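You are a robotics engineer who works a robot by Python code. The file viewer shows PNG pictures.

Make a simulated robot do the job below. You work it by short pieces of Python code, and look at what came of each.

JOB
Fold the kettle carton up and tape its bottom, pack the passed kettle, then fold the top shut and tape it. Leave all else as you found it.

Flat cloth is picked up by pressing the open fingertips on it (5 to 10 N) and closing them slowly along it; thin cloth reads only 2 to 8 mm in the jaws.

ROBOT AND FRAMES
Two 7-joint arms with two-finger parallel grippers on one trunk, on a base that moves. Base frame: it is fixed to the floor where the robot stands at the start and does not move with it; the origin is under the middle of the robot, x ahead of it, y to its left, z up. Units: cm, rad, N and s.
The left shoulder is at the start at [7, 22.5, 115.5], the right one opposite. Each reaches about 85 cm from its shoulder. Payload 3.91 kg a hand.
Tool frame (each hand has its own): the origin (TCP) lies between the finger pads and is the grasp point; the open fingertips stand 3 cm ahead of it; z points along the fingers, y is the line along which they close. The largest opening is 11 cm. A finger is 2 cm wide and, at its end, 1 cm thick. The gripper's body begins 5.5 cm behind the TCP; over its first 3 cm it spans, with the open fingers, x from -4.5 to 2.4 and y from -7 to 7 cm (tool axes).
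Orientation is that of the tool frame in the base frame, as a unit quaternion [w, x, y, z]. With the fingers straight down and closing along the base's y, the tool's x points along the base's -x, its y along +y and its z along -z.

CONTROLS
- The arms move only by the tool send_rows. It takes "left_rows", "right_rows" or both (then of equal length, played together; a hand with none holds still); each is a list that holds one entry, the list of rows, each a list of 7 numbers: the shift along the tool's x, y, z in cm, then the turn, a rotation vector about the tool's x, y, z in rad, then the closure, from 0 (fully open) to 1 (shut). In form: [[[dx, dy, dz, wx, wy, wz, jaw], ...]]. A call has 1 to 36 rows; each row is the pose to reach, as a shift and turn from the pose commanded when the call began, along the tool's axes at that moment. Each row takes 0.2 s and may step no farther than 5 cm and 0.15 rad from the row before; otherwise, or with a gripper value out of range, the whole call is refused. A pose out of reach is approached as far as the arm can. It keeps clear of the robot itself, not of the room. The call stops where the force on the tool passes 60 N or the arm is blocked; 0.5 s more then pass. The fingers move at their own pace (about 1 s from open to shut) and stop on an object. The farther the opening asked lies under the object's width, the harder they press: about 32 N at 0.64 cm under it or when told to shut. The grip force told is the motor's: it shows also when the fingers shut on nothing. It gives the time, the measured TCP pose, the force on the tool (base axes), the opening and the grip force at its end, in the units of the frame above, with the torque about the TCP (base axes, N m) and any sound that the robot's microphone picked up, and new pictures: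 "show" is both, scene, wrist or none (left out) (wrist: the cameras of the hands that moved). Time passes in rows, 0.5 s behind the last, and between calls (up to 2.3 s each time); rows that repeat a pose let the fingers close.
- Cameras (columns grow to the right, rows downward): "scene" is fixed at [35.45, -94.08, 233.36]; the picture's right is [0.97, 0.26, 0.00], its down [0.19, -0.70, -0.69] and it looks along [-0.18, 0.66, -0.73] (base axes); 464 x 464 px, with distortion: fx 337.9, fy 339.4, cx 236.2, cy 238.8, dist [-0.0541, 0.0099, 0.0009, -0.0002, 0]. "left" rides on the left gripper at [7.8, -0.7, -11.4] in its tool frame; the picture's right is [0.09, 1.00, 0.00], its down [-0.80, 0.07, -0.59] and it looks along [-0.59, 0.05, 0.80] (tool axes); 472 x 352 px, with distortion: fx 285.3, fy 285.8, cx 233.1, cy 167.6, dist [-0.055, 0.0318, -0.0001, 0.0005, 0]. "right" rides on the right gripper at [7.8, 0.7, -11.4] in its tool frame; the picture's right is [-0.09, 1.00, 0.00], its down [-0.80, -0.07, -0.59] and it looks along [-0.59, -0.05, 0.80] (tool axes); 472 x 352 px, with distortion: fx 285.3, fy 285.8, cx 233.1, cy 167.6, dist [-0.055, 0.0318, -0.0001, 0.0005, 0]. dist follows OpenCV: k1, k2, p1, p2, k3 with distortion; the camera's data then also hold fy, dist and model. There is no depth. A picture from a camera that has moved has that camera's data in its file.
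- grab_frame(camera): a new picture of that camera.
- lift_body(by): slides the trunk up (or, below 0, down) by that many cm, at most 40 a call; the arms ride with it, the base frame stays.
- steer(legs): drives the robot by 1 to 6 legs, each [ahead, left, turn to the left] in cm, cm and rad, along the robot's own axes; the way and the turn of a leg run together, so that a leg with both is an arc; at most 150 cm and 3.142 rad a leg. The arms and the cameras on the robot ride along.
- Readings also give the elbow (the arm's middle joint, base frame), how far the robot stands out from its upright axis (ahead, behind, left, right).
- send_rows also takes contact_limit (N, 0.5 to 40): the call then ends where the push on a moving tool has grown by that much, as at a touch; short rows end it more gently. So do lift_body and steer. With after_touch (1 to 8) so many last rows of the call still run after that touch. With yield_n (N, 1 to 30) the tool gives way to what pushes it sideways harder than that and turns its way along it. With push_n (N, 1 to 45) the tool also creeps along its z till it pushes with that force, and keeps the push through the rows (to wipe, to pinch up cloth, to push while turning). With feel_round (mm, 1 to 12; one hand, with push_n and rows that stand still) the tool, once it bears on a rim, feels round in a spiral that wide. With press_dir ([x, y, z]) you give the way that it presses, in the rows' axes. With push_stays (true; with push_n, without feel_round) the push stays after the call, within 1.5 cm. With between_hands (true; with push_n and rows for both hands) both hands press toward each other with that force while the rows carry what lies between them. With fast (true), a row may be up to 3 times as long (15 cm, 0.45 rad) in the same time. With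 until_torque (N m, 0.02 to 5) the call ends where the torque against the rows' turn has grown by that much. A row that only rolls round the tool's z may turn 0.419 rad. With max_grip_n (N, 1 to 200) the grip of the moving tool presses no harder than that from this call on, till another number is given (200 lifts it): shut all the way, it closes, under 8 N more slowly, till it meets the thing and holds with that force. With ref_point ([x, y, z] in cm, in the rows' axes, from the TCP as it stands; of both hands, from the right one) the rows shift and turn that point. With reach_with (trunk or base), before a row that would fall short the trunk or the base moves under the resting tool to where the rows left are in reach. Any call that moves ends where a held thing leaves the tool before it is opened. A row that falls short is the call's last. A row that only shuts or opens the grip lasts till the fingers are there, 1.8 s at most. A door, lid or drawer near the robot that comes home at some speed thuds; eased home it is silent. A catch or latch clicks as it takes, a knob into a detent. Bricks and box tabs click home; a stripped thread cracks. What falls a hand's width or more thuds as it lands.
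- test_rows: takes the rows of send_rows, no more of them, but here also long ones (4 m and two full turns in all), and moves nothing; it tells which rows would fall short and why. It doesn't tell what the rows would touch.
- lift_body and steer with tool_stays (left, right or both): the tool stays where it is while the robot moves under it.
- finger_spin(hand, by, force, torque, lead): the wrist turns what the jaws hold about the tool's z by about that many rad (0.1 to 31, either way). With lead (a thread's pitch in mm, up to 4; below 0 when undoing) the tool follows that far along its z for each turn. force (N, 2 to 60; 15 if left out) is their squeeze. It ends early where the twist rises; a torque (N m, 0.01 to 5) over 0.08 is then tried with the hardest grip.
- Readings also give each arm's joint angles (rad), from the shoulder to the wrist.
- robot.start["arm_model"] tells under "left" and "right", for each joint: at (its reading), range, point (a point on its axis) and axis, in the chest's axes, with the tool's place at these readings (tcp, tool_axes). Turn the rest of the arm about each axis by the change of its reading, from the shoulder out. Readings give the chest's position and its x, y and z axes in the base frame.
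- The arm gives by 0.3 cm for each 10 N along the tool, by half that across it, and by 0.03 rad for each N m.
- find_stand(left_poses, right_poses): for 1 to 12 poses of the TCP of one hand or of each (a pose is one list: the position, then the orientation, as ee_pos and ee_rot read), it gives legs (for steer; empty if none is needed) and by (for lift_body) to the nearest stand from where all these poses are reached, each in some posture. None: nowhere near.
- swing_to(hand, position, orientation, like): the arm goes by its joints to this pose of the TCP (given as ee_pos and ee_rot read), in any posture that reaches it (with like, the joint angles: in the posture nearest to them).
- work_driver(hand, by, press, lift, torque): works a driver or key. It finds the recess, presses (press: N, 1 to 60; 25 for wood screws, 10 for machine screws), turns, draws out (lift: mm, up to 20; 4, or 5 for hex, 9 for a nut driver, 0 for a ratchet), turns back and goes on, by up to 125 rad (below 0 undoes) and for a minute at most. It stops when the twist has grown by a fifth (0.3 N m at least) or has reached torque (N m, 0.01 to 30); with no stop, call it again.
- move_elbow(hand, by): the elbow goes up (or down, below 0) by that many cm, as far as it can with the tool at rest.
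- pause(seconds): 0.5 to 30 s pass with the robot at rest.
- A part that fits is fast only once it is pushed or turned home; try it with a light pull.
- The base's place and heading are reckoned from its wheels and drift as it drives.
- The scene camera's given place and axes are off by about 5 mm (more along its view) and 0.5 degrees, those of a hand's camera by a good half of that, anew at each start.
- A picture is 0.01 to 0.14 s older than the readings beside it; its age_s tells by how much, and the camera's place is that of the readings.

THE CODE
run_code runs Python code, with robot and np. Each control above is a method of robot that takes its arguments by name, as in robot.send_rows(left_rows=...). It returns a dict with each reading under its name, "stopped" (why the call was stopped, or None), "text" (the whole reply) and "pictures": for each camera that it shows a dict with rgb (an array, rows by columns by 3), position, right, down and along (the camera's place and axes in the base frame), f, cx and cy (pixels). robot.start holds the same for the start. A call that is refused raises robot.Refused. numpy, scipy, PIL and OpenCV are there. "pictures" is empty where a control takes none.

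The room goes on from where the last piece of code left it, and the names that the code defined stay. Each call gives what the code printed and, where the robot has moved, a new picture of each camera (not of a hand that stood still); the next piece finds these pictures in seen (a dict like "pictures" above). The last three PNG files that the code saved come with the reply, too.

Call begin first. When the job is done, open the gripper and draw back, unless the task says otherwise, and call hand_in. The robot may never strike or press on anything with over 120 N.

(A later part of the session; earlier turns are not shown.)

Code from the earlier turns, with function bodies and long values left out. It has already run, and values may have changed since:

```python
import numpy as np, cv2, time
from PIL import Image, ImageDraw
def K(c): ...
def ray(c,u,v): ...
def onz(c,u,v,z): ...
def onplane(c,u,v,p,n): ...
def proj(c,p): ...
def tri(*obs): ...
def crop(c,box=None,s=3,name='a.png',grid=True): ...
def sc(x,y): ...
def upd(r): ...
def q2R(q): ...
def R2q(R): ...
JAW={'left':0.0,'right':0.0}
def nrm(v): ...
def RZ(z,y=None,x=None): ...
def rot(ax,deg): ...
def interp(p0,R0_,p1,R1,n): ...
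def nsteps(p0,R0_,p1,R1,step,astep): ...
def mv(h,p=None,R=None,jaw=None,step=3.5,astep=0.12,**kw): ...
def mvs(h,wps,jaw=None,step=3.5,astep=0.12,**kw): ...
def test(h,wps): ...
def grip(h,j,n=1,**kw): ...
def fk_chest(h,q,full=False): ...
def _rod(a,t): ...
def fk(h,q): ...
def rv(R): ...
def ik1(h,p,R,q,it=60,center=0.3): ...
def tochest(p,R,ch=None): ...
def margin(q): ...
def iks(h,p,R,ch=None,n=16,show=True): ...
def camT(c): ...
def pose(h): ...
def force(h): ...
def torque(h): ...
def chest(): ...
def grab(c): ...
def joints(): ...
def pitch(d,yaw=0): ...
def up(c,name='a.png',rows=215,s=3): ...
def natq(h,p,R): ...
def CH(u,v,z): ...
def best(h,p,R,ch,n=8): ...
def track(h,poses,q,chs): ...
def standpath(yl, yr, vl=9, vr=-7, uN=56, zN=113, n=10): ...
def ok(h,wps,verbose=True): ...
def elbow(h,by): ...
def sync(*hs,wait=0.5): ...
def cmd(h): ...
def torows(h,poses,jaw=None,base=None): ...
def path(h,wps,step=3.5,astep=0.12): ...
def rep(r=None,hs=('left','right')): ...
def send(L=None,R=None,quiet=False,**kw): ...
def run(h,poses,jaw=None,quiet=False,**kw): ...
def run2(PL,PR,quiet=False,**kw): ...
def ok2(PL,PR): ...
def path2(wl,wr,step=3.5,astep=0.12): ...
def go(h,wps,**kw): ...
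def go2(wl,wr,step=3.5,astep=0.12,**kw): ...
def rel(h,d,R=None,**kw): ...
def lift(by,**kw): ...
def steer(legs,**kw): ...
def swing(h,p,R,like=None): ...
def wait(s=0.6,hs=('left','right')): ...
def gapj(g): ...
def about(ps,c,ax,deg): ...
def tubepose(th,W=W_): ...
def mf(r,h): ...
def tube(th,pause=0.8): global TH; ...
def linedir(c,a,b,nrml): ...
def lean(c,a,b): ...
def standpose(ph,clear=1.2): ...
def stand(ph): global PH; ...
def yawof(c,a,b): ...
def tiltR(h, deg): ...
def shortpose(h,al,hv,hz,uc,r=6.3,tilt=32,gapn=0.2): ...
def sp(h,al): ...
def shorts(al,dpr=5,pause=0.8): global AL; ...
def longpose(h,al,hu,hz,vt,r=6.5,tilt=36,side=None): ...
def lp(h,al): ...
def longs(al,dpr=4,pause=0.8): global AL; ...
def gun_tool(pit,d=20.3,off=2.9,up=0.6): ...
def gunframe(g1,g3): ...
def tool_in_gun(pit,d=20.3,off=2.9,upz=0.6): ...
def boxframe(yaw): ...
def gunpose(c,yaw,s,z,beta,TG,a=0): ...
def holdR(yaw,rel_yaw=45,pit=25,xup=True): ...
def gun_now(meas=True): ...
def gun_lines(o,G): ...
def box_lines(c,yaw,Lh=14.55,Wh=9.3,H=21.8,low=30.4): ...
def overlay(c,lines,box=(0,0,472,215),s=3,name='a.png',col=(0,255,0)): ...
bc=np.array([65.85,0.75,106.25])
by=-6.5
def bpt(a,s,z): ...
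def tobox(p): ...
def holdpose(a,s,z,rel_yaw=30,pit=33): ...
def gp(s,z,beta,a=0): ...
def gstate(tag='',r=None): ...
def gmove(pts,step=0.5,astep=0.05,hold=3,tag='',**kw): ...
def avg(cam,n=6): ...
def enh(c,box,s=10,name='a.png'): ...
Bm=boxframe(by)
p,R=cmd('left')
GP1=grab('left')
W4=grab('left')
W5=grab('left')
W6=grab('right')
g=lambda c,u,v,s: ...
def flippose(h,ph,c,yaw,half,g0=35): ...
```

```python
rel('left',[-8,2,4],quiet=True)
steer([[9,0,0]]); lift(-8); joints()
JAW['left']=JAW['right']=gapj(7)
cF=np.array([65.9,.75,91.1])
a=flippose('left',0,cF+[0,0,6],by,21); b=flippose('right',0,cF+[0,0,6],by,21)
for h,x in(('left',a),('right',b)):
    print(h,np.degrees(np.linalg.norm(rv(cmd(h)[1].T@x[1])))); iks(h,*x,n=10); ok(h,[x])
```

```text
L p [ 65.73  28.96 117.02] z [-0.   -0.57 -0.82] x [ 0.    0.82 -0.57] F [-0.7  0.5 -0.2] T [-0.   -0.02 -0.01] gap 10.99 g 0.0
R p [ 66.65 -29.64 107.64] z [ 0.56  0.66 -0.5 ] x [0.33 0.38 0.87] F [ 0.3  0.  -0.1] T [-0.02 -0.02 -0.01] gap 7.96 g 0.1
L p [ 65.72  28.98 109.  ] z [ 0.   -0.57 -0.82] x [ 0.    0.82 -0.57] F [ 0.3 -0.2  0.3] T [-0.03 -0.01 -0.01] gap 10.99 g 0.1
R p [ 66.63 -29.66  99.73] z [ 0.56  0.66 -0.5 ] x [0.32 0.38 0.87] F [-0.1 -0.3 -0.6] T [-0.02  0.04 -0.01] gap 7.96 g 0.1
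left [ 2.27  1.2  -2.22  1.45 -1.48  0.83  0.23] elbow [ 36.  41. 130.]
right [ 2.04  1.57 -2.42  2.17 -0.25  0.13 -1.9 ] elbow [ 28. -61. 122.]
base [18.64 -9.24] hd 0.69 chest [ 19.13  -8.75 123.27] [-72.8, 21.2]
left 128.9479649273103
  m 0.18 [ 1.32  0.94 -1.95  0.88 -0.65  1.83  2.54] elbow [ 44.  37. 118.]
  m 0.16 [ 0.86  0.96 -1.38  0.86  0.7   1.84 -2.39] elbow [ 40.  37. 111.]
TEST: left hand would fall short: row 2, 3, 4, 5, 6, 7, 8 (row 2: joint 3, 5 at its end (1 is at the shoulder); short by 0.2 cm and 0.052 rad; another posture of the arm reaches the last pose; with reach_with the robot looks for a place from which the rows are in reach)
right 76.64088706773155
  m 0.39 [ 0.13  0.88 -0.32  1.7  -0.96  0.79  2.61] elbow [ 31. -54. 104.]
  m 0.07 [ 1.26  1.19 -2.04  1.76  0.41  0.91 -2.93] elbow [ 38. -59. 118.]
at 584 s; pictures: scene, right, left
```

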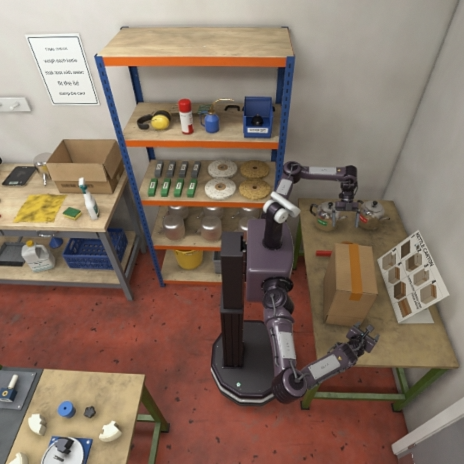

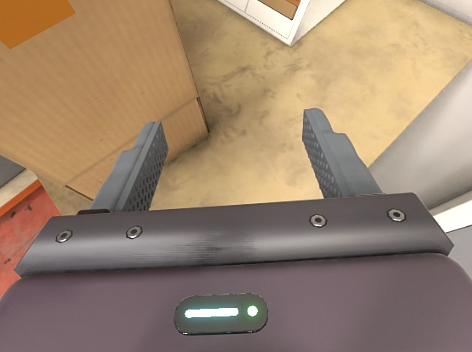

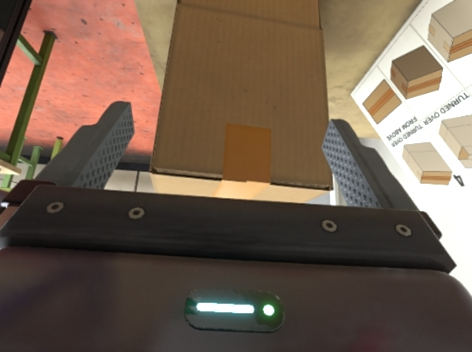

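```python
X1=camT(seen['left']);X2=camT(seen['right'])
lift(10)
overlay(X1,box_lines(bc,by),name='a.png');overlay(X2,box_lines(bc,by),name='b.png')
```

```text
L p [ 65.75  28.97 118.82] z [-0.   -0.57 -0.82] x [ 0.    0.82 -0.57] F [ 0.  -0.3  0.5] T [-0.   -0.01  0.02] gap 10.99 g 0.1
R p [ 66.79 -29.75 109.63] z [ 0.56  0.66 -0.5 ] x [0.32 0.38 0.87] F [-0.4  0.4  0.7] T [ 0.01 -0.   -0.02] gap 7.96 g 0.0
at 586 s; pictures: scene, right, left, a.png, b.png
```

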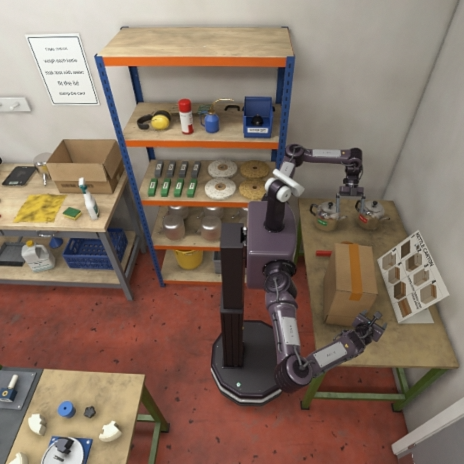

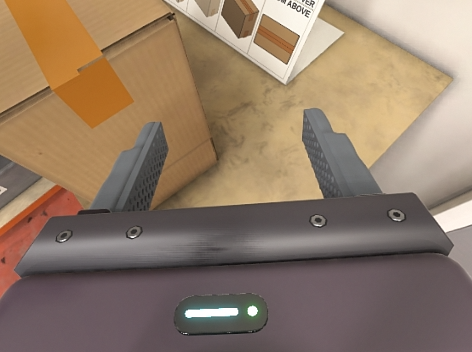

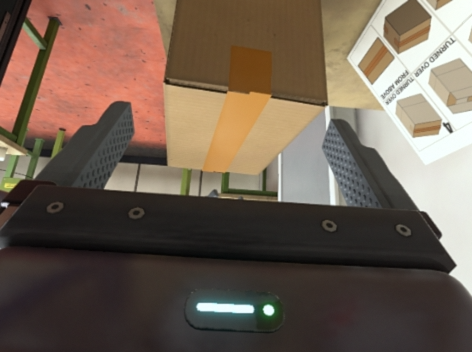

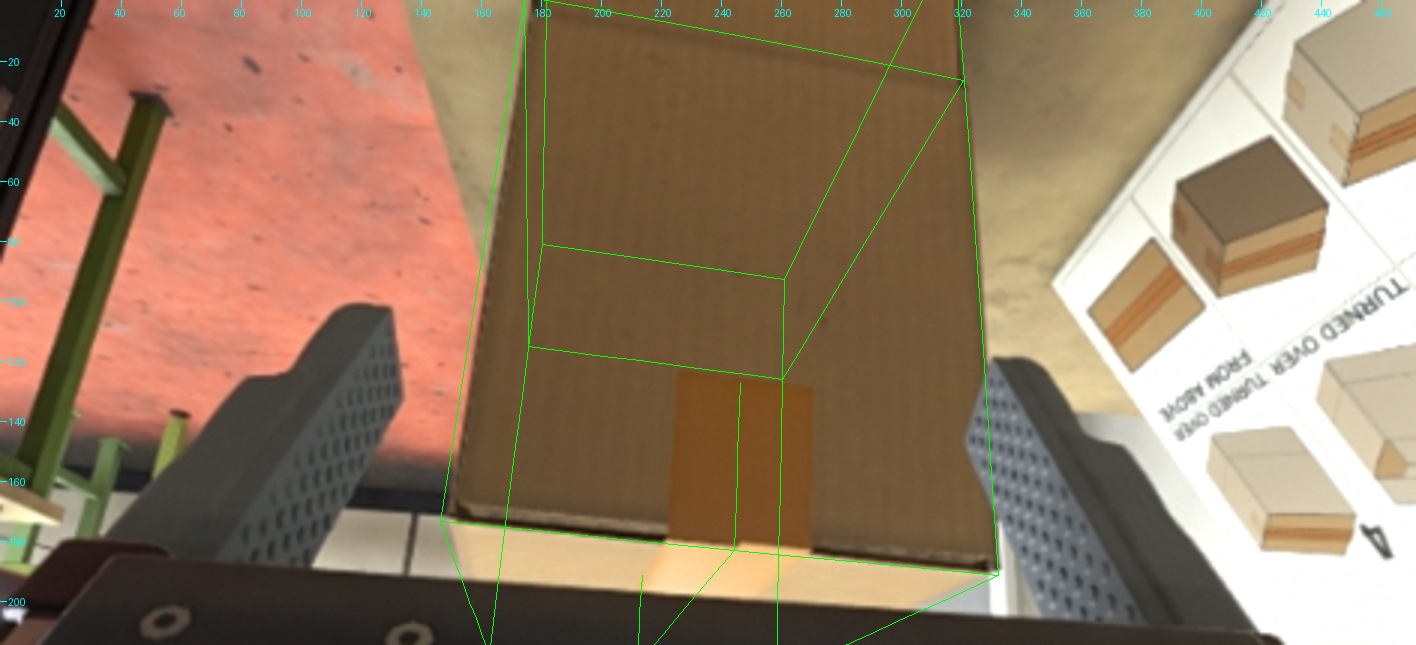

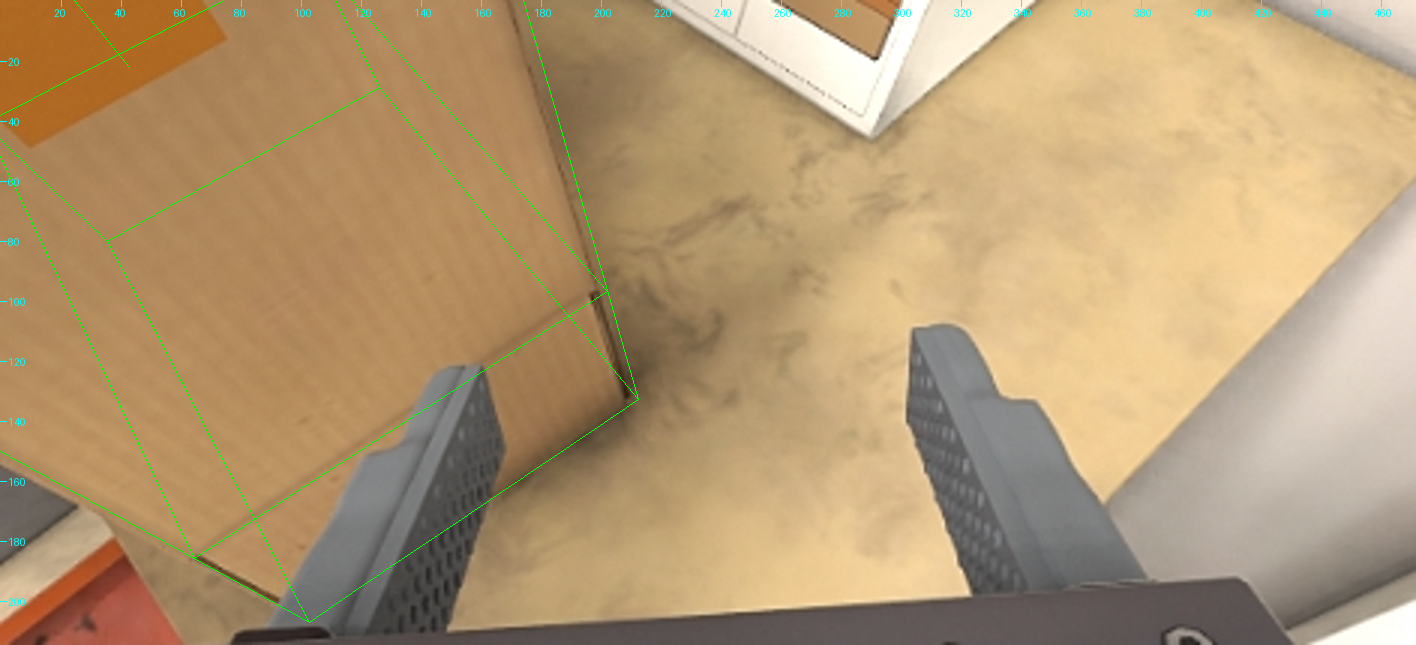

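```python
def sqpose(h,c,yaw,ph,half,tilt=45):
    s=1 if h=='left' else -1
    Q=boxframe(yaw)@rot([0,1,0],-ph); R=Q@tiltR(h,tilt)
    return np.array(c,float)+s*half*Q[:,1]-3*R[:,2]+R[:,0],R
SQ=dict(c=bpt(3.5,0,-13),yaw=by,ph=0,hl=17.5,hr=17.5)
def sq(h,**k):
    d=dict(SQ); d.update(k); return sqpose(h,d['c'],d['yaw'],d['ph'],d['hl'] if h=='left' else d['hr'])
JAW['left']=JAW['right']=gapj(6)
a=sq('left',c=SQ['c']+[0,0,10],hl=20); b=sq('right',c=SQ['c']+[0,0,10],hr=20)
go('left',[a,sq('left')],step=2.5,quiet=True)
print(np.degrees(np.linalg.norm(rv(cmd('right')[1].T@b[1]))))
mid=([64,-29,108],RZ(boxframe(by)@[0.3,0.7,-0.6],x=[1,0,0.3]))
go('right',[mid],quiet=True); go('right',[b,sq('right')],step=2.5,quiet=True); joints()
def sqforce(pause=0.6,show=True):
    r=upd(robot.pause(seconds=pause)); B=boxframe(SQ['yaw']); fl,fr=B.T@mf(r,'left'),B.T@mf(r,'right')
    if show: print('ph',round(SQ['ph']),'half',round(SQ['hl'],2),round(SQ['hr'],2),'FL',fl.round(1),'FR',fr.round(1))
    return fl,fr
for hh in (15.2,14.8,14.55,14.35,14.2,14.05):
    SQ['hl']=SQ['hr']=hh
    go2([sq('left')],[sq('right')],step=0.5,quiet=True); fl,fr=sqforce()
    if (fl[1]-fr[1])/2>11: break
```

```text
159.54981339656473
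left [ 1.5   0.87 -2.09  1.11 -0.78  0.96  0.33] elbow [ 46.  36. 130.]
right [ 1.44  0.92 -2.03  1.72 -0.4   0.33  0.95] elbow [ 46. -54. 129.]
base [18.64 -9.24] hd 0.69 chest [ 19.36  -8.85 132.67] [-82.7, 11.3]
ph 0 half 15.2 15.2 FL [ 0.  -0.  -0.4] FR [ 0.2 -0.2  0.1]
ph 0 half 14.8 14.8 FL [0.5 2.5 0.4] FR [-0.2 -3.7  1.8]
ph 0 half 14.55 14.55 FL [0.1 8.4 0.8] FR [-0.1 -8.   3.2]
ph 0 half 14.35 14.35 FL [-0.  11.   0.1] FR [  0.2 -11.    4.1]
ph 0 half 14.2 14.2 FL [-0.1 13.1  0.1] FR [  0.3 -13.5   2.7]
at 603 s; pictures: scene, right, left
```

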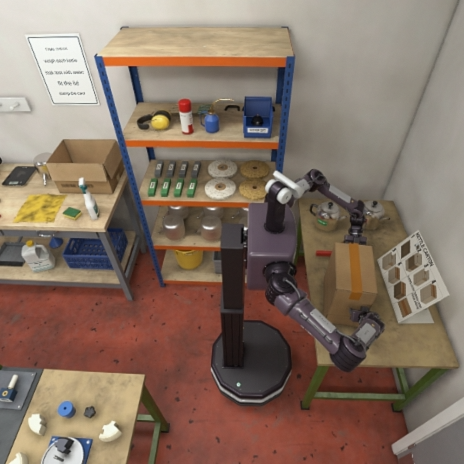

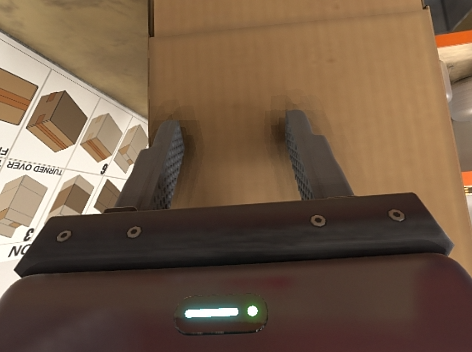

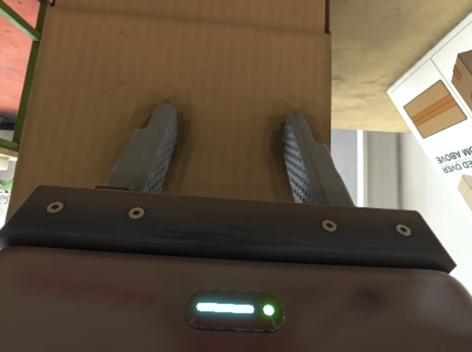

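```python
def turnplan(c0,c1,yaw0,yaw1,corners,clear=1.5):
    def f(ph):
        t=ph/90; a=np.radians(ph)
        low=min(x*np.sin(a)+z*np.cos(a) for x,z in corners)
        c=np.array(c0,float)*(1-t)+np.array(c1,float)*t; c[2]=75.9+clear-low
        return dict(c=c,yaw=yaw0*(1-t)+yaw1*t,ph=ph)
    return f
def turn(f,phs,target=13):
    for ph in phs:
        seq=[f(t) for t in np.linspace(SQ['ph'],ph,max(3,int(abs(ph-SQ['ph'])/2.5)+1))[1:]]
        PL=[sq('left',**d) for d in seq];PR=[sq('right',**d) for d in seq]
        if not ok2(PL,PR): raise RuntimeError('reach')
        r=run2(PL,PR,quiet=True); SQ.update(seq[-1])
        if r.get('stopped') or r['short']: raise RuntimeError('stop')
        fl,fr=sqforce(); e=(fl[1]-fr[1])/2-target
        if e<-9: raise RuntimeError('squeeze lost')
        dd=float(np.clip(e*0.045,-0.25,0.25)); SQ['hl']+=dd; SQ['hr']+=dd
F1=turnplan(SQ['c'],[67,0,0],by,0,[(-12.8,13),(-12.8,-17.4),(5.8,-17.4),(5.8,13)])
SQ.update(F1(0)); go2([sq('left')],[sq('right')],step=0.5,quiet=True); sqforce()
turn(F1,[12,25,40]); joints()
```

```text
ph 0 half 14.2 14.2 FL [-0.2 14.5 -0.4] FR [  0.4 -14.5  -0.6]
ph 12 half 14.2 14.2 FL [-0.1 14.2  0.4] FR [ -0.3 -14.3   0.3]
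ph 25 half 14.26 14.26 FL [-0.1 13.2  0.1] FR [ -0.9 -12.7  -0.2]
ph 40 half 14.25 14.25 FL [-0.1 13.2  0.5] FR [  0.  -12.2   0.4]
left [ 1.35  1.38 -1.9   1.78 -0.24  0.46  0.13] elbow [ 32.  43. 130.]
right [ 1.39  1.08 -2.06  2.06  0.   -0.18  0.37] elbow [ 42. -57. 129.]
base [18.64 -9.24] hd 0.69 chest [ 19.19  -8.9  132.78] [-82.1, 11.9]
at 611 s; pictures: scene, right, left
```

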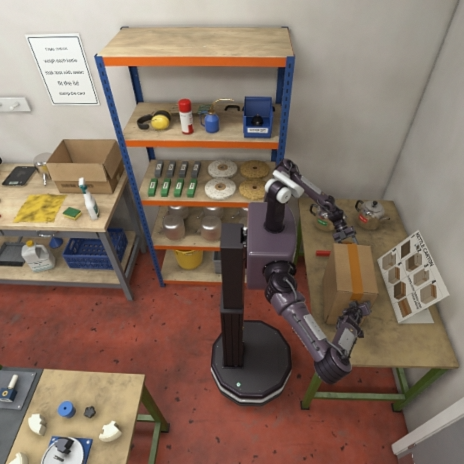

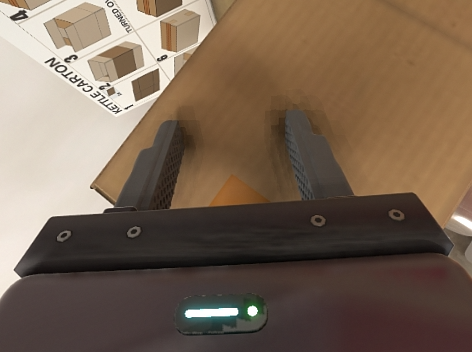

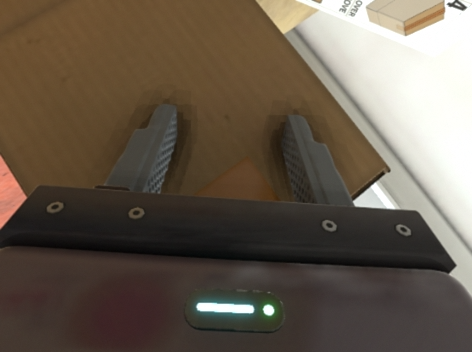

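```python
X1=grab('left');X2=grab('right');S=grab('scene')
overlay(X1,box_lines(bc,by),name='a.png');overlay(X2,box_lines(bc,by),name='b.png');crop(S,(285,220,420,350),7,'c.png')
wait(2)
```

```text
L p [ 68.48  18.08 100.03] z [ 0.42 -0.72 -0.55] x [ 0.49  0.69 -0.53] F [-0.3 13.   0.3] T [ 0.13 -0.02  0.09] gap 6.05 g 0.1
R p [ 66.45 -17.25 100.12] z [ 0.5   0.67 -0.55] x [ 0.4  -0.74 -0.54] F [ -0.1 -12.7   1.4] T [-0.21  0.01 -0.07] gap 5.96 g 0.1
  extra {'left_mean force': [-2.29, 12.8, 0.37], 'right_mean force': [2.21, -12.38, 0.35]}
at 613 s; pictures: scene, a.png, b.png, c.png
```

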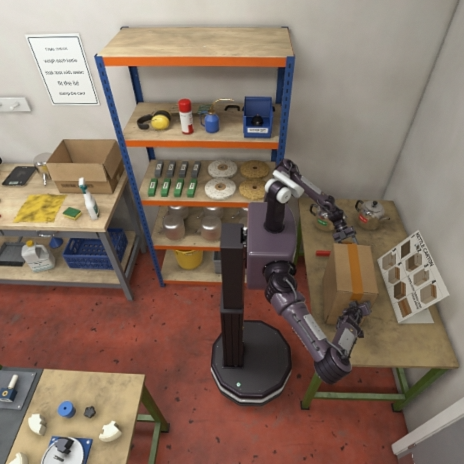

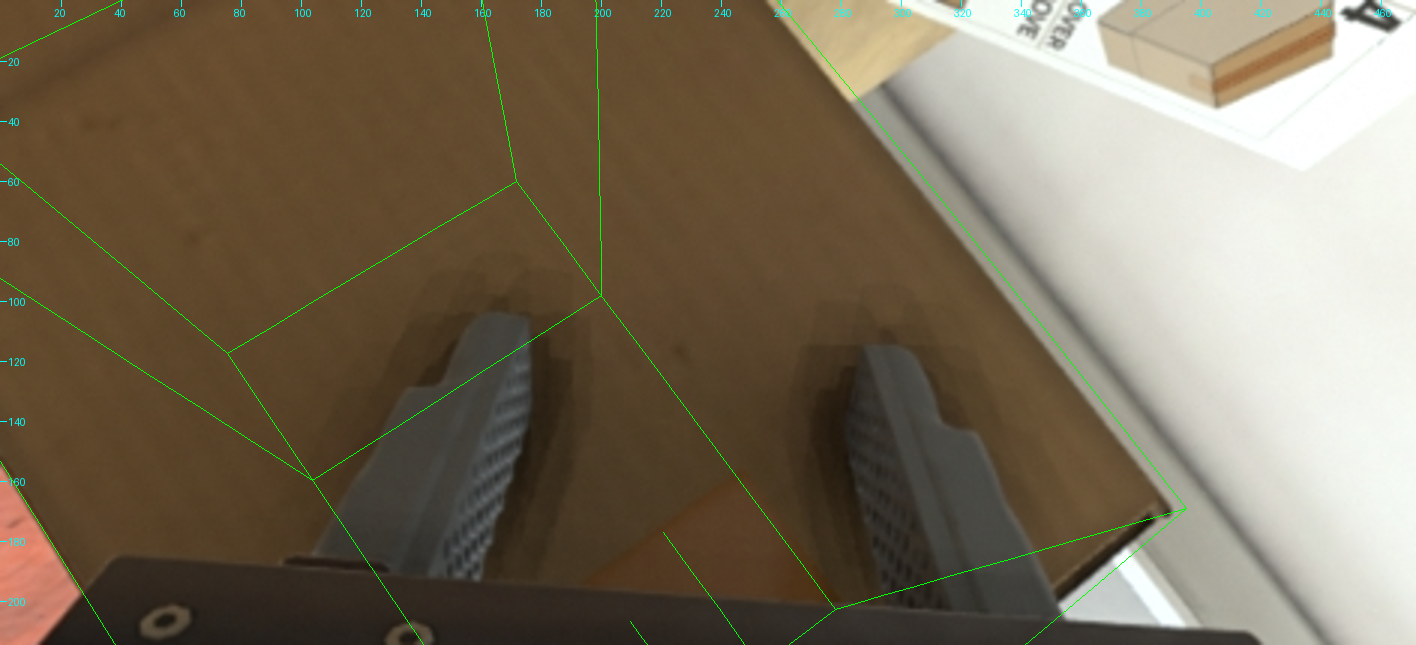

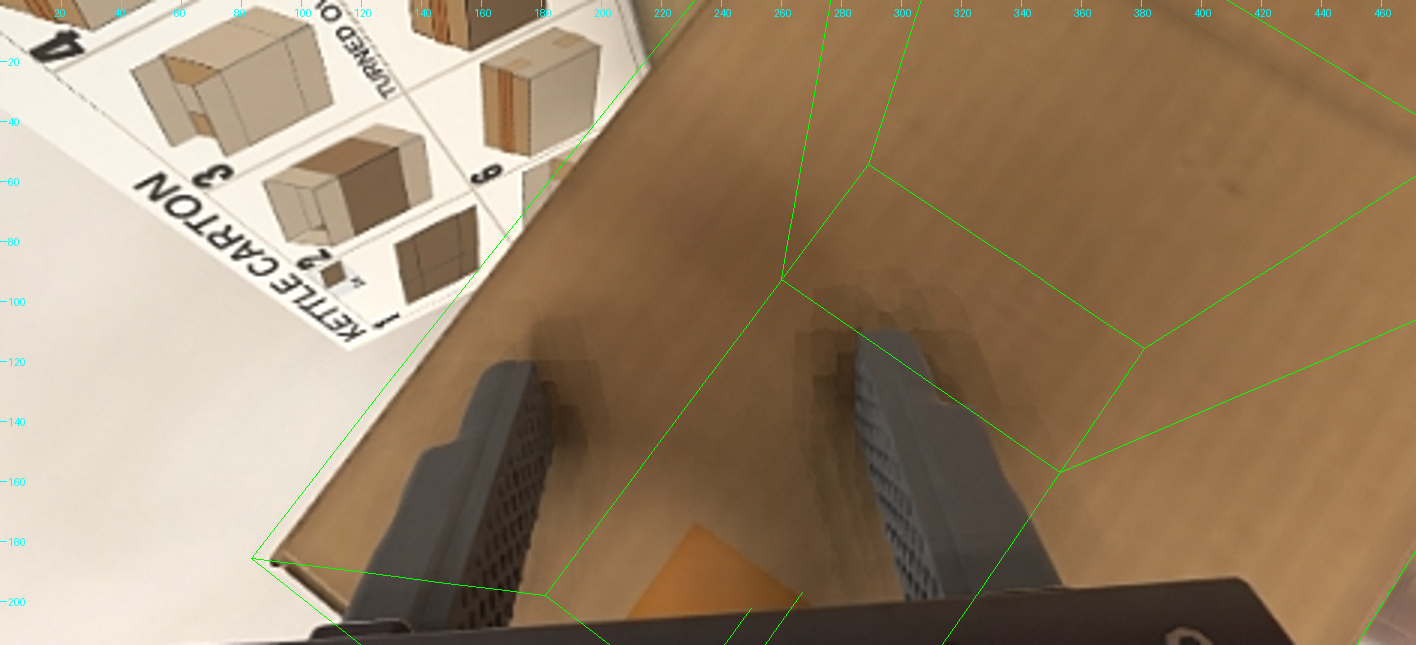

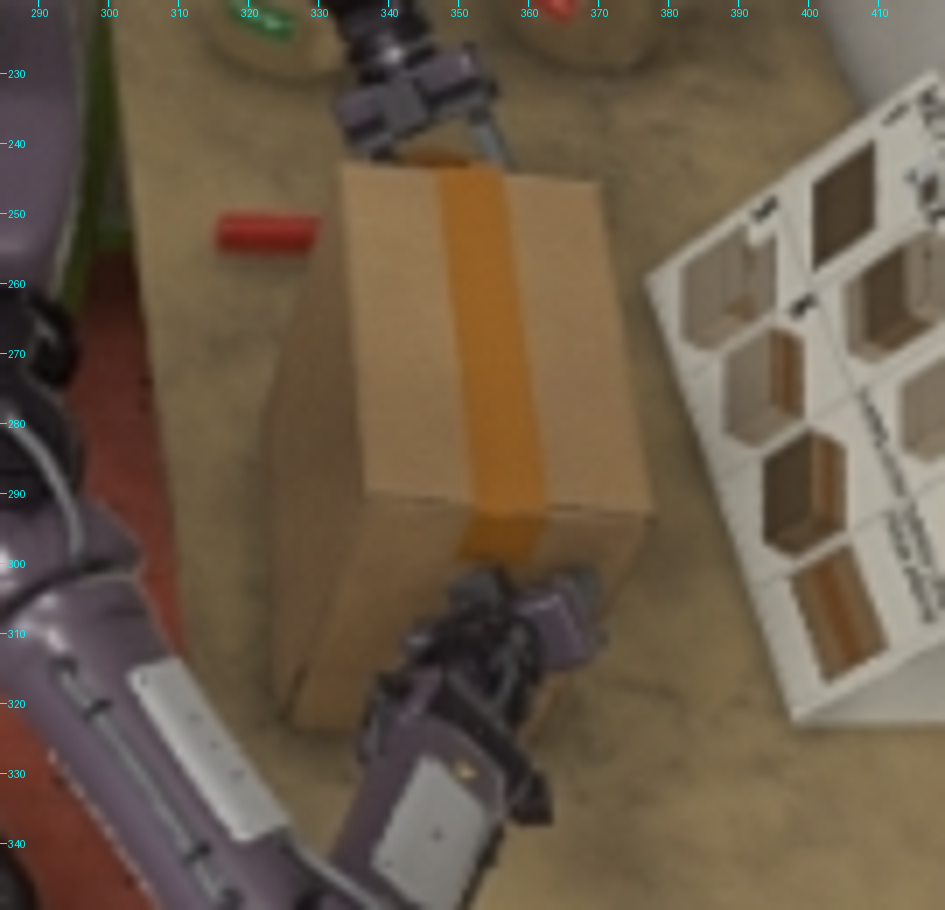

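```python
SQ['hl']=SQ['hr']=17; go2([sq('left')],[sq('right')],step=1,quiet=True)
bc=bc+np.array([0.1,-0.2,0]); by=-5.5
JAW['left']=JAW['right']=gapj(10.5)
SQ.update(c=bpt(0,0,-12),yaw=by,ph=0); go2([sq('left')],[sq('right')],step=2,quiet=True)
for hh in (15.0,14.55,14.3,14.15,14.0):
    SQ['hl']=SQ['hr']=hh
    go2([sq('left')],[sq('right')],step=0.5,quiet=True); fl,fr=sqforce()
    if (fl[1]-fr[1])/2>13: break
Y0=grab('left')
SQ['c']=SQ['c']+[0,0,3]
PL,PR=path2([sq('left')],[sq('right')],step=1.6); r=run2(PL,PR,quiet=True,show='wrist'); t0=r['t']; Ys=[(0,camT(r['pictures']['left']))]
print(0,force('left')[2]+force('right')[2])
for i in range(5):
    r=upd(robot.pause(seconds=0.6)); Ys.append((r['t']-t0,grab('left'))); print(round(r['t']-t0,2),(mf(r,'left')+mf(r,'right')).round(1))
a=np.vstack([np.hstack([y['rgb'][:120,130:330] for y in yy]) for yy in ([Y0,Ys[0][1],Ys[1][1]],[Ys[2][1],Ys[3][1],Ys[5][1]])])
Image.fromarray(a).resize((1200,480),Image.BICUBIC).save('a.png')
```

```text
ph 0 half 15.0 15.0 FL [1.1 2.1 0.2] FR [-0.9 -1.9  0.4]
ph 0 half 14.55 14.55 FL [ 3.   8.  -1.1] FR [-2.9 -9.   3.1]
ph 0 half 14.3 14.3 FL [ 0.2 13.1 -0. ] FR [ -1.1 -13.6   1.8]
0 -1.7
0.7 [-0.  -0.  -2.1]
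1.3 [ 0.2  0.3 -2.3]
1.9 [ 0.2  0.2 -2.1]
2.5 [ 0.3  0.2 -1.9]
3.1 [-0.3 -0.2 -1.6]
at 625 s; pictures: scene, right, left, a.png
```

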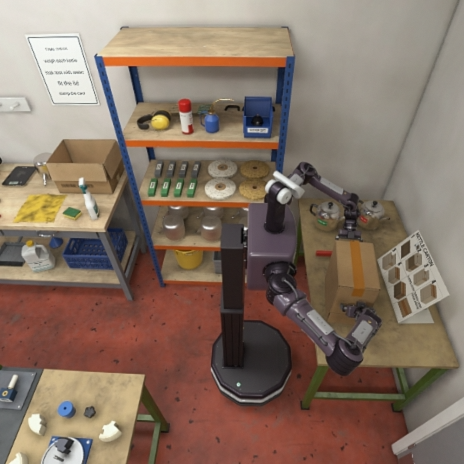

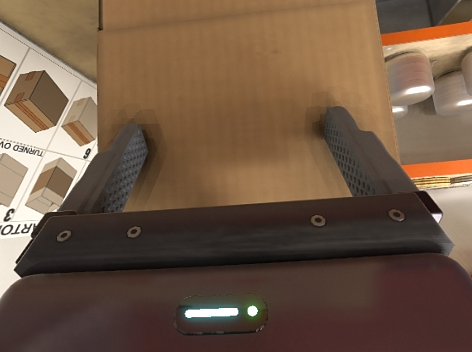

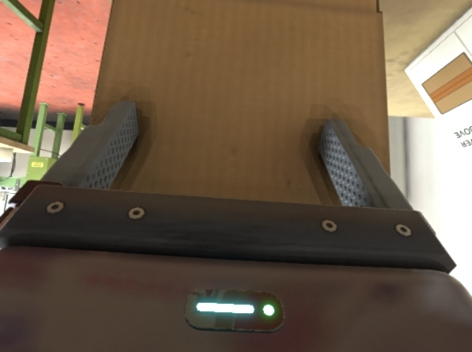

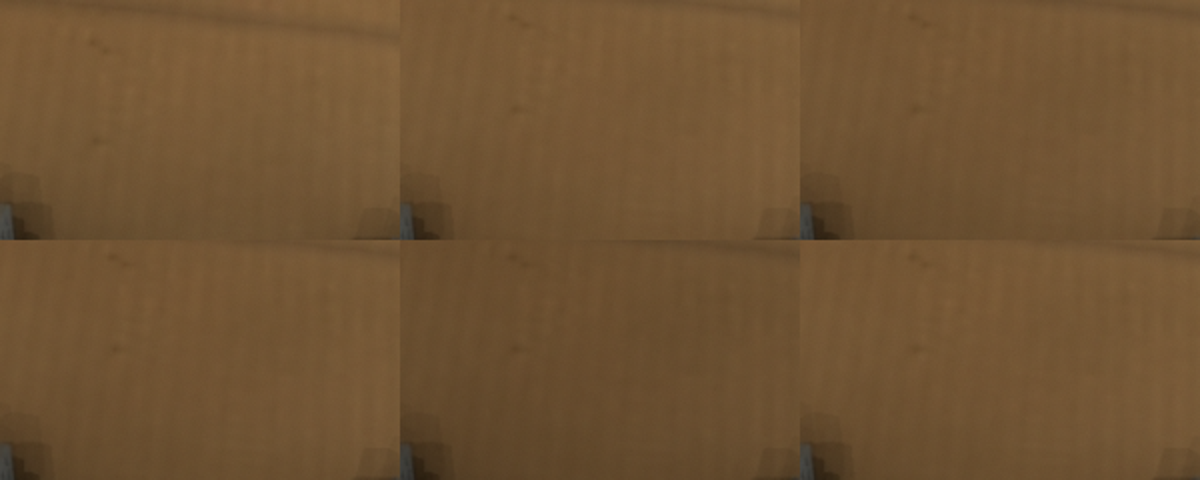

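```python
SQ['hl']=SQ['hr']=13.95; go2([sq('left')],[sq('right')],step=0.2,quiet=True); sqforce()
Ys=[grab('left')]; Zs=[grab('right')]
SQ['c']=SQ['c']+[0,0,3]; go2([sq('left')],[sq('right')],step=0.5,quiet=True); sqforce(); Ys.append(grab('left')); Zs.append(grab('right'))
SQ['ph']=10; go2([sq('left')],[sq('right')],astep=0.04,quiet=True); sqforce(); Ys.append(grab('left')); Zs.append(grab('right'))
a=np.vstack([np.hstack([y['rgb'][:200,60:420] for y in yy]) for yy in (Ys,Zs)])
Image.fromarray(a).resize((1440,533),Image.BICUBIC).save('a.png')
```

```text
ph 0 half 13.95 13.95 FL [ 0.1 21.8 -0.8] FR [ -0.1 -21.9  -1.3]
ph 0 half 13.95 13.95 FL [ 0.  21.8 -1. ] FR [  0.2 -21.2  -1.5]
ph 10 half 13.95 13.95 FL [-0.3 20.9 -0.6] FR [  0.1 -20.6  -1.4]
at 630 s; pictures: scene, right, left, a.png
```

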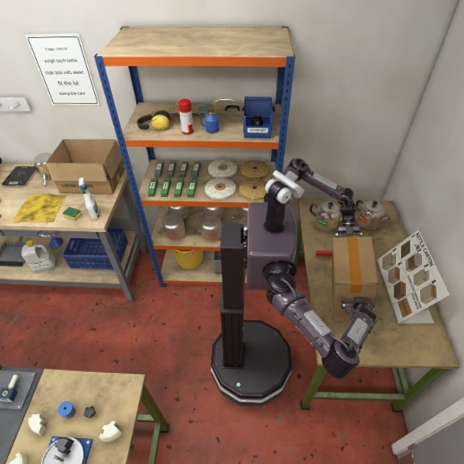

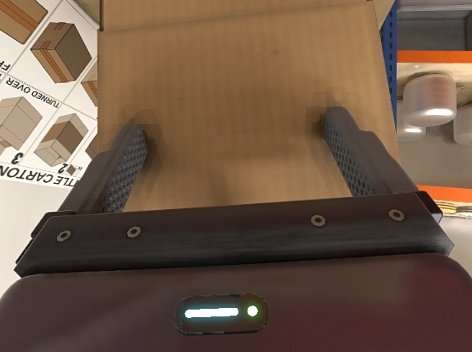

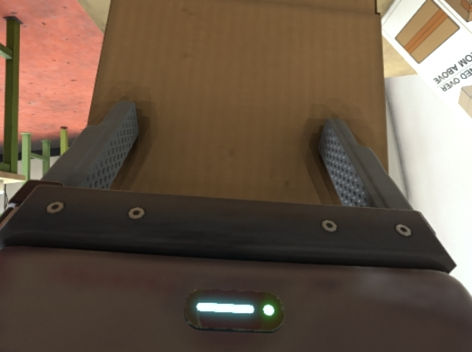

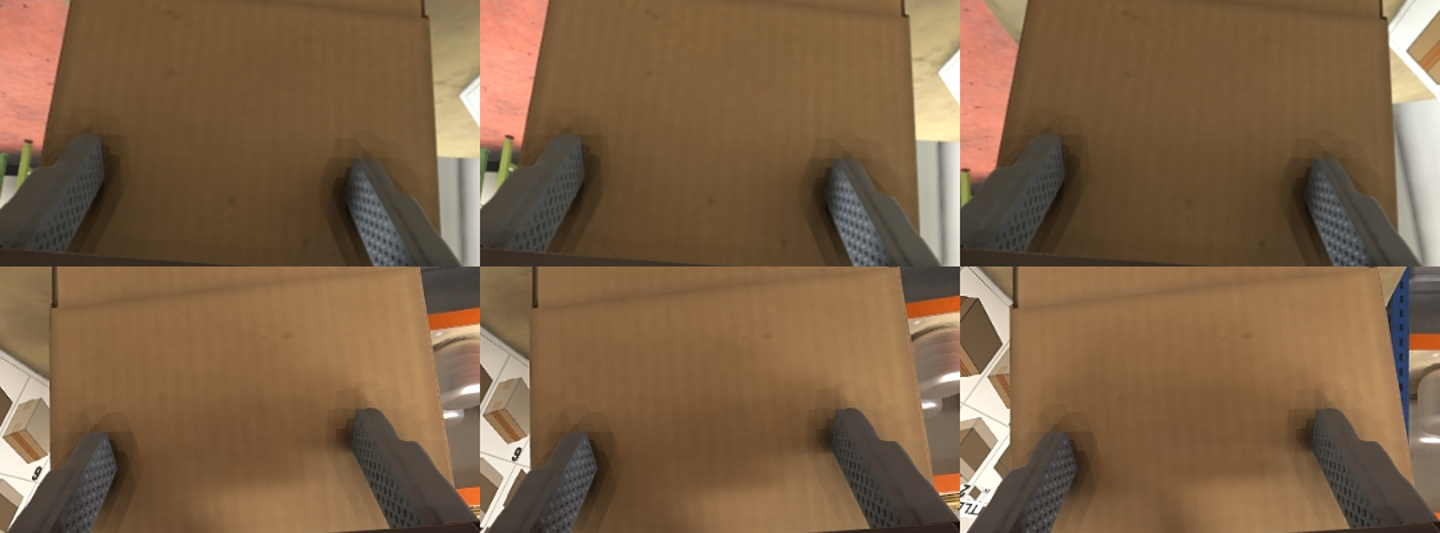

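```python
F1=turnplan(SQ['c'],[66,-3,0],by,0,[(-9.3,10.7),(-9.3,-19.7),(9.3,-19.7),(9.3,10.7)],clear=3)
turn(F1,[22,36,50,64],target=20); joints()
```

```text
ph 22 half 13.95 13.95 FL [-0.1 20.9 -0.9] FR [  0.2 -20.7  -1.4]
ph 36 half 13.99 13.99 FL [ 0.6 18.3 -0.6] FR [ -0.6 -18.   -1.7]
ph 50 half 13.9 13.9 FL [-0.3 19.  -1.1] FR [  0.3 -19.   -1.8]
ph 64 half 13.86 13.86 FL [ 0.6 18.5 -0. ] FR [ -0.8 -18.3  -1.8]
left [ 1.13  1.35 -2.09  1.83  0.44  0.35 -0.14] elbow [ 33.  43. 128.]
right [ 1.1   1.07 -2.15  1.97  0.58 -0.1  -0.21] elbow [ 40. -57. 125.]
base [18.64 -9.24] hd 0.69 chest [ 19.25  -8.84 132.81] [-82.1, 11.9]
at 638 s; pictures: scene, right, left
```

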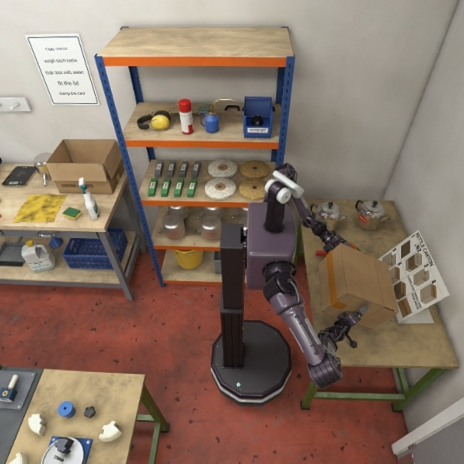

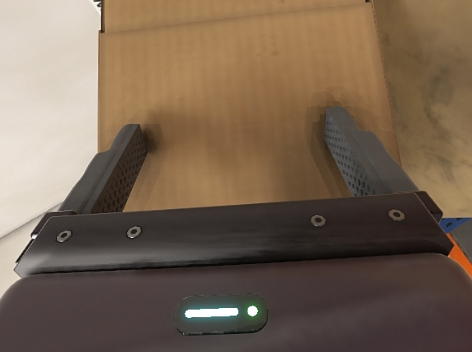

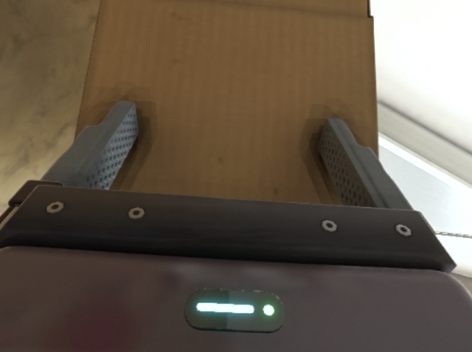

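```python
turn(F1,[77,90],target=19)
def setdown(maxd=4.5):
    z0=SQ['c'][2]
    while z0-SQ['c'][2]<maxd:
        d=1.0 if z0-SQ['c'][2]<maxd-3.2 else 0.35
        SQ['c']=SQ['c']+[0,0,-d]; go2([sq('left')],[sq('right')],step=0.35,quiet=True)
        fl,fr=sqforce(0.7,False); print('z',round(SQ['c'][2],2),'Fz',round(fl[2],1),round(fr[2],1))
        if fl[2]+fr[2]>0.2: break
setdown(4.0); joints()
```

```text
ph 77 half 13.79 13.79 FL [-0.2 18.9 -1.9] FR [  0.3 -19.4  -0.1]
ph 90 half 13.8 13.8 FL [-0.  18.9 -1.7] FR [  0.4 -18.9   0.1]
z 87.2 Fz 0.1 0.4
left [ 0.62  0.88 -1.98  1.19  1.19  0.45 -0.2 ] elbow [ 37.  36. 115.]
right [ 0.67  0.71 -2.06  1.29  1.14  0.22 -0.39] elbow [ 40. -50. 113.]
base [18.64 -9.24] hd 0.69 chest [ 19.11  -8.86 132.58] [-82.1, 11.9]
at 643 s; pictures: scene, right, left
```

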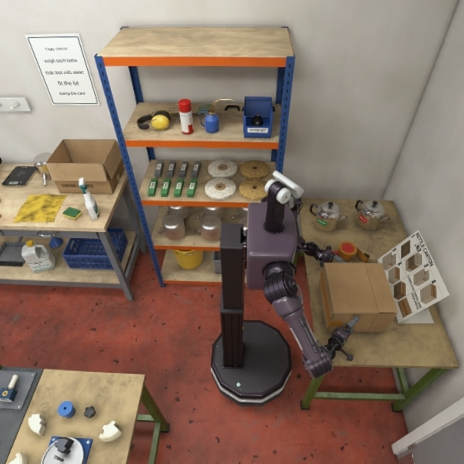

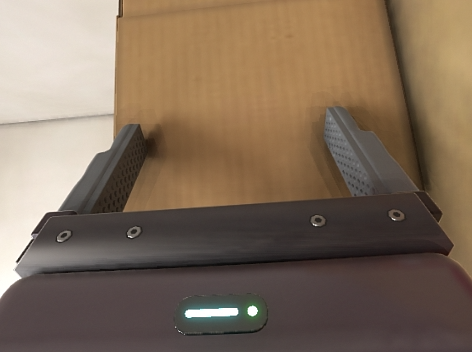

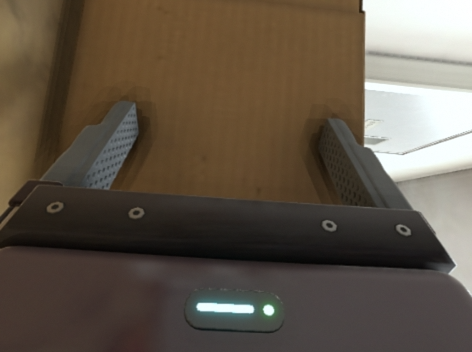

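```python
SQ['c']=SQ['c']+[0,0,-0.8]; go2([sq('left')],[sq('right')],step=0.3,quiet=True); sqforce()
SQ['hl']=SQ['hr']=15.2; go2([sq('left')],[sq('right')],step=0.3,quiet=True); sqforce()
SQ['hl']=SQ['hr']=18; go2([sq('left')],[sq('right')],step=1,quiet=True)
SQ['c']=np.array([66,-3,100.]); SQ['ph']=30; SQ['hl']=SQ['hr']=20; go2([sq('left')],[sq('right')],step=2.5,quiet=True)
SQ['ph']=0; SQ['c']=np.array([68,-3,96.]); SQ['hl']=SQ['hr']=23; go2([sq('left')],[sq('right')],step=2.5,quiet=True); wait(0.5); joints()
def lying_lines(u0,vc,yaw):
    B=boxframe(yaw); f=lambda a,s,z: np.array([u0,vc,75.9])+B@[a,s,z]; L=[]
    for a in(0,21.8,30.4): L.append([f(a,s,z) for s,z in[(-14.55,0),(14.55,0),(14.55,18.6),(-14.55,18.6),(-14.55,0)]])
    for s in(-14.55,14.55):
        for z in(0,18.6): L.append([f(0,s,z),f(30.4,s,z)])
    return L
X1=grab('left');X2=grab('right')
overlay(X1,lying_lines(55.3,-3,0),name='a.png');overlay(X2,lying_lines(55.3,-3,0),name='b.png')
```

```text
ph 90 half 13.79 13.79 FL [ 0.4 22.   3.1] FR [  0.3 -20.1   0.6]
ph 90 half 15.2 15.2 FL [0.4 0.  0.2] FR [-0.1  0.1 -0.1]
L p [68.11 23.03 97.31] z [-0.   -0.71 -0.71] x [ 0.    0.71 -0.71] F [-0.1  0.5  0.1] T [ 0.    0.02 -0.04] gap 10.56 g 0.0
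R p [ 68.17 -28.7   97.25] z [ 0.    0.71 -0.71] x [-0.   -0.71 -0.71] F [ 0.2  0.6 -0.1] T [ 0.02 -0.01  0.01] gap 10.52 g 0.1
  extra {'left_mean force': [0.0, 0.33, -0.4], 'right_mean force': [-0.01, -0.09, 0.27]}
left [ 1.46  1.11 -1.92  1.33 -0.87  0.81  0.35] elbow [ 40.  40. 131.]
right [ 1.45  1.05 -1.93  1.58 -0.66  0.59  0.67] elbow [ 43. -56. 130.]
base [18.64 -9.24] hd 0.69 chest [ 19.32  -8.92 132.95] [-82.1, 11.9]
at 653 s; pictures: scene, right, left, a.png, b.png
```

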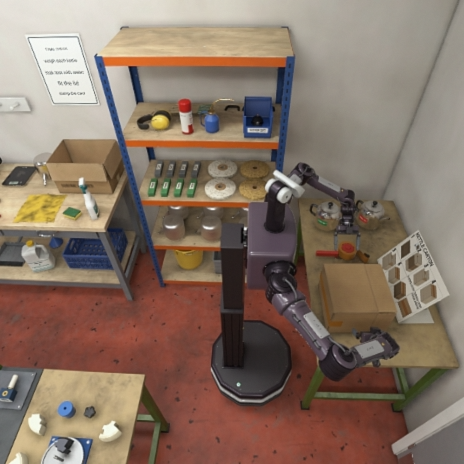

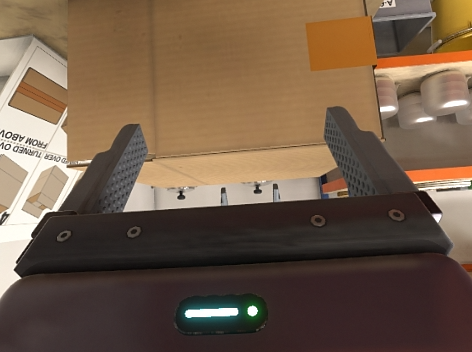

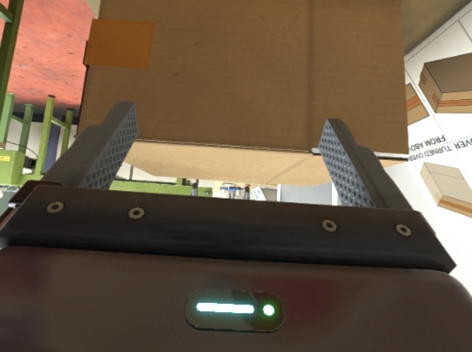

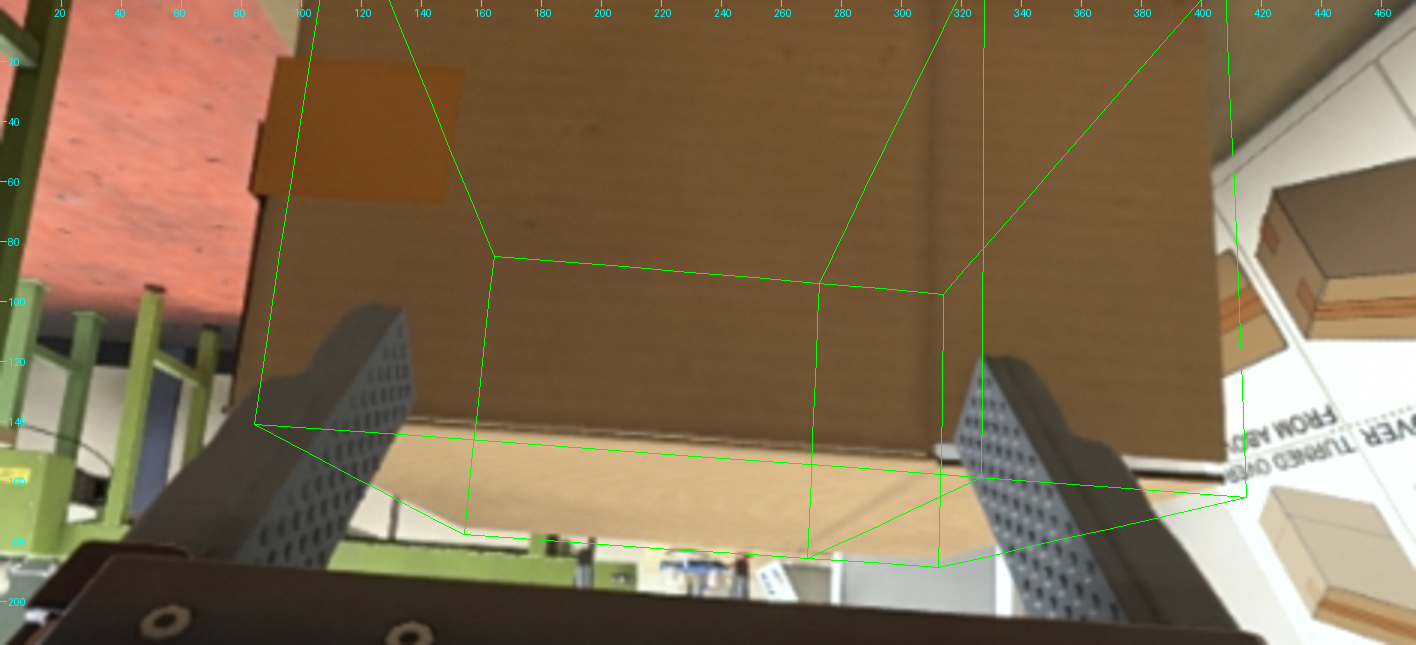

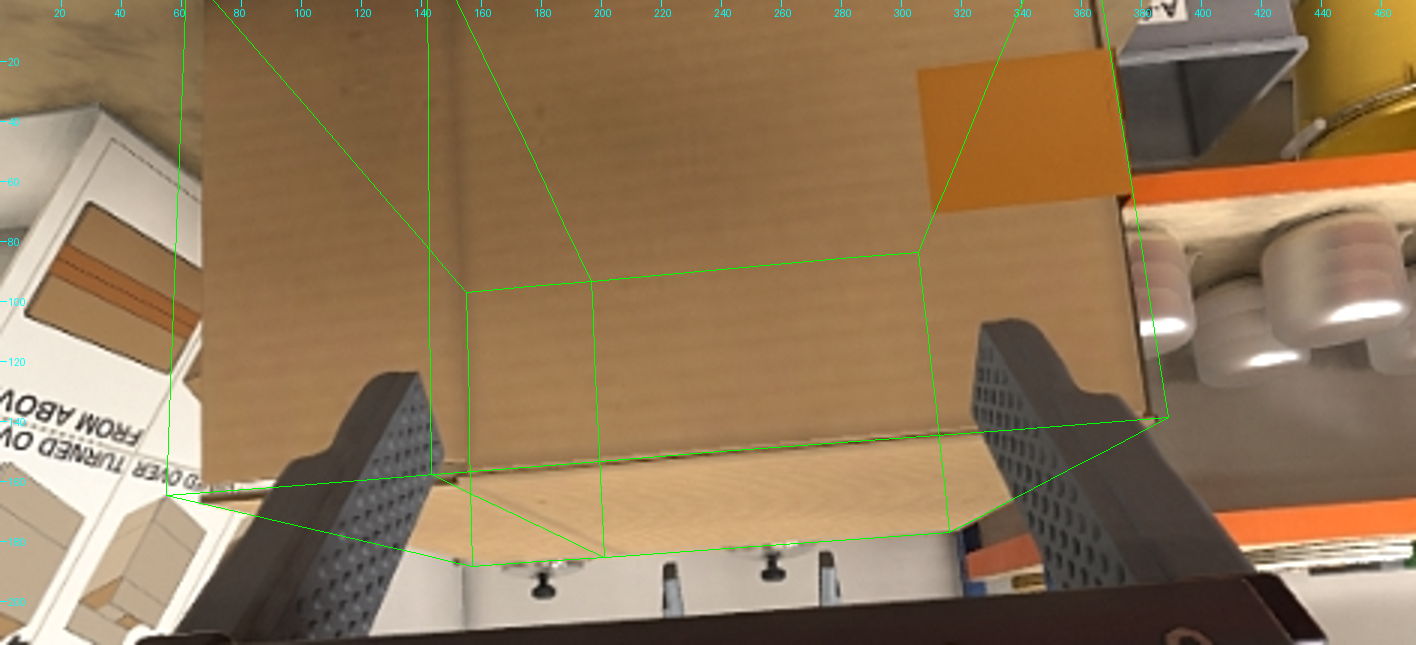

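```python
SQ.update(c=np.array([67,-2.3,85.4]),yaw=0.8,ph=0,hl=17,hr=17); go2([sq('left')],[sq('right')],step=2,quiet=True)
for hh in (15.0,14.5,14.2,13.95,13.8,13.65):
    SQ['hl']=SQ['hr']=hh
    go2([sq('left')],[sq('right')],step=0.5,quiet=True); fl,fr=sqforce()
    if (fl[1]-fr[1])/2>20: break
Ys=[grab('left')]; Zs=[grab('right')]
SQ['c']=SQ['c']+[0,0,5]; go2([sq('left')],[sq('right')],step=1.7,quiet=True); sqforce(); Ys.append(grab('left')); Zs.append(grab('right'))
a=np.vstack([np.hstack([y['rgb'][:200] for y in yy]) for yy in (Ys,Zs)])
Image.fromarray(a).resize((1416,600),Image.BICUBIC).save('a.png')
```

```text
ph 0 half 15.0 15.0 FL [ 0.1  0.2 -0.2] FR [-0.2 -0.3  0.3]
ph 0 half 14.5 14.5 FL [-0.4  6.2 -0.4] FR [-0.6 -7.8  1.7]
ph 0 half 14.2 14.2 FL [ 0.1 11.7 -0.6] FR [  0.5 -12.6   1.9]
ph 0 half 13.95 13.95 FL [ 0.1 15.3 -0.1] FR [ -1.6 -17.2   3.4]
ph 0 half 13.8 13.8 FL [-0.3 18.8 -0.3] FR [ -0.  -19.9   3.5]
ph 0 half 13.65 13.65 FL [-0.1 21.7 -0.4] FR [ -2.4 -22.4   4.1]
ph 0 half 13.65 13.65 FL [ 0.1 21.6 -0.8] FR [ -0.3 -20.9  -1.4]
at 665 s; pictures: scene, right, left, a.png
```

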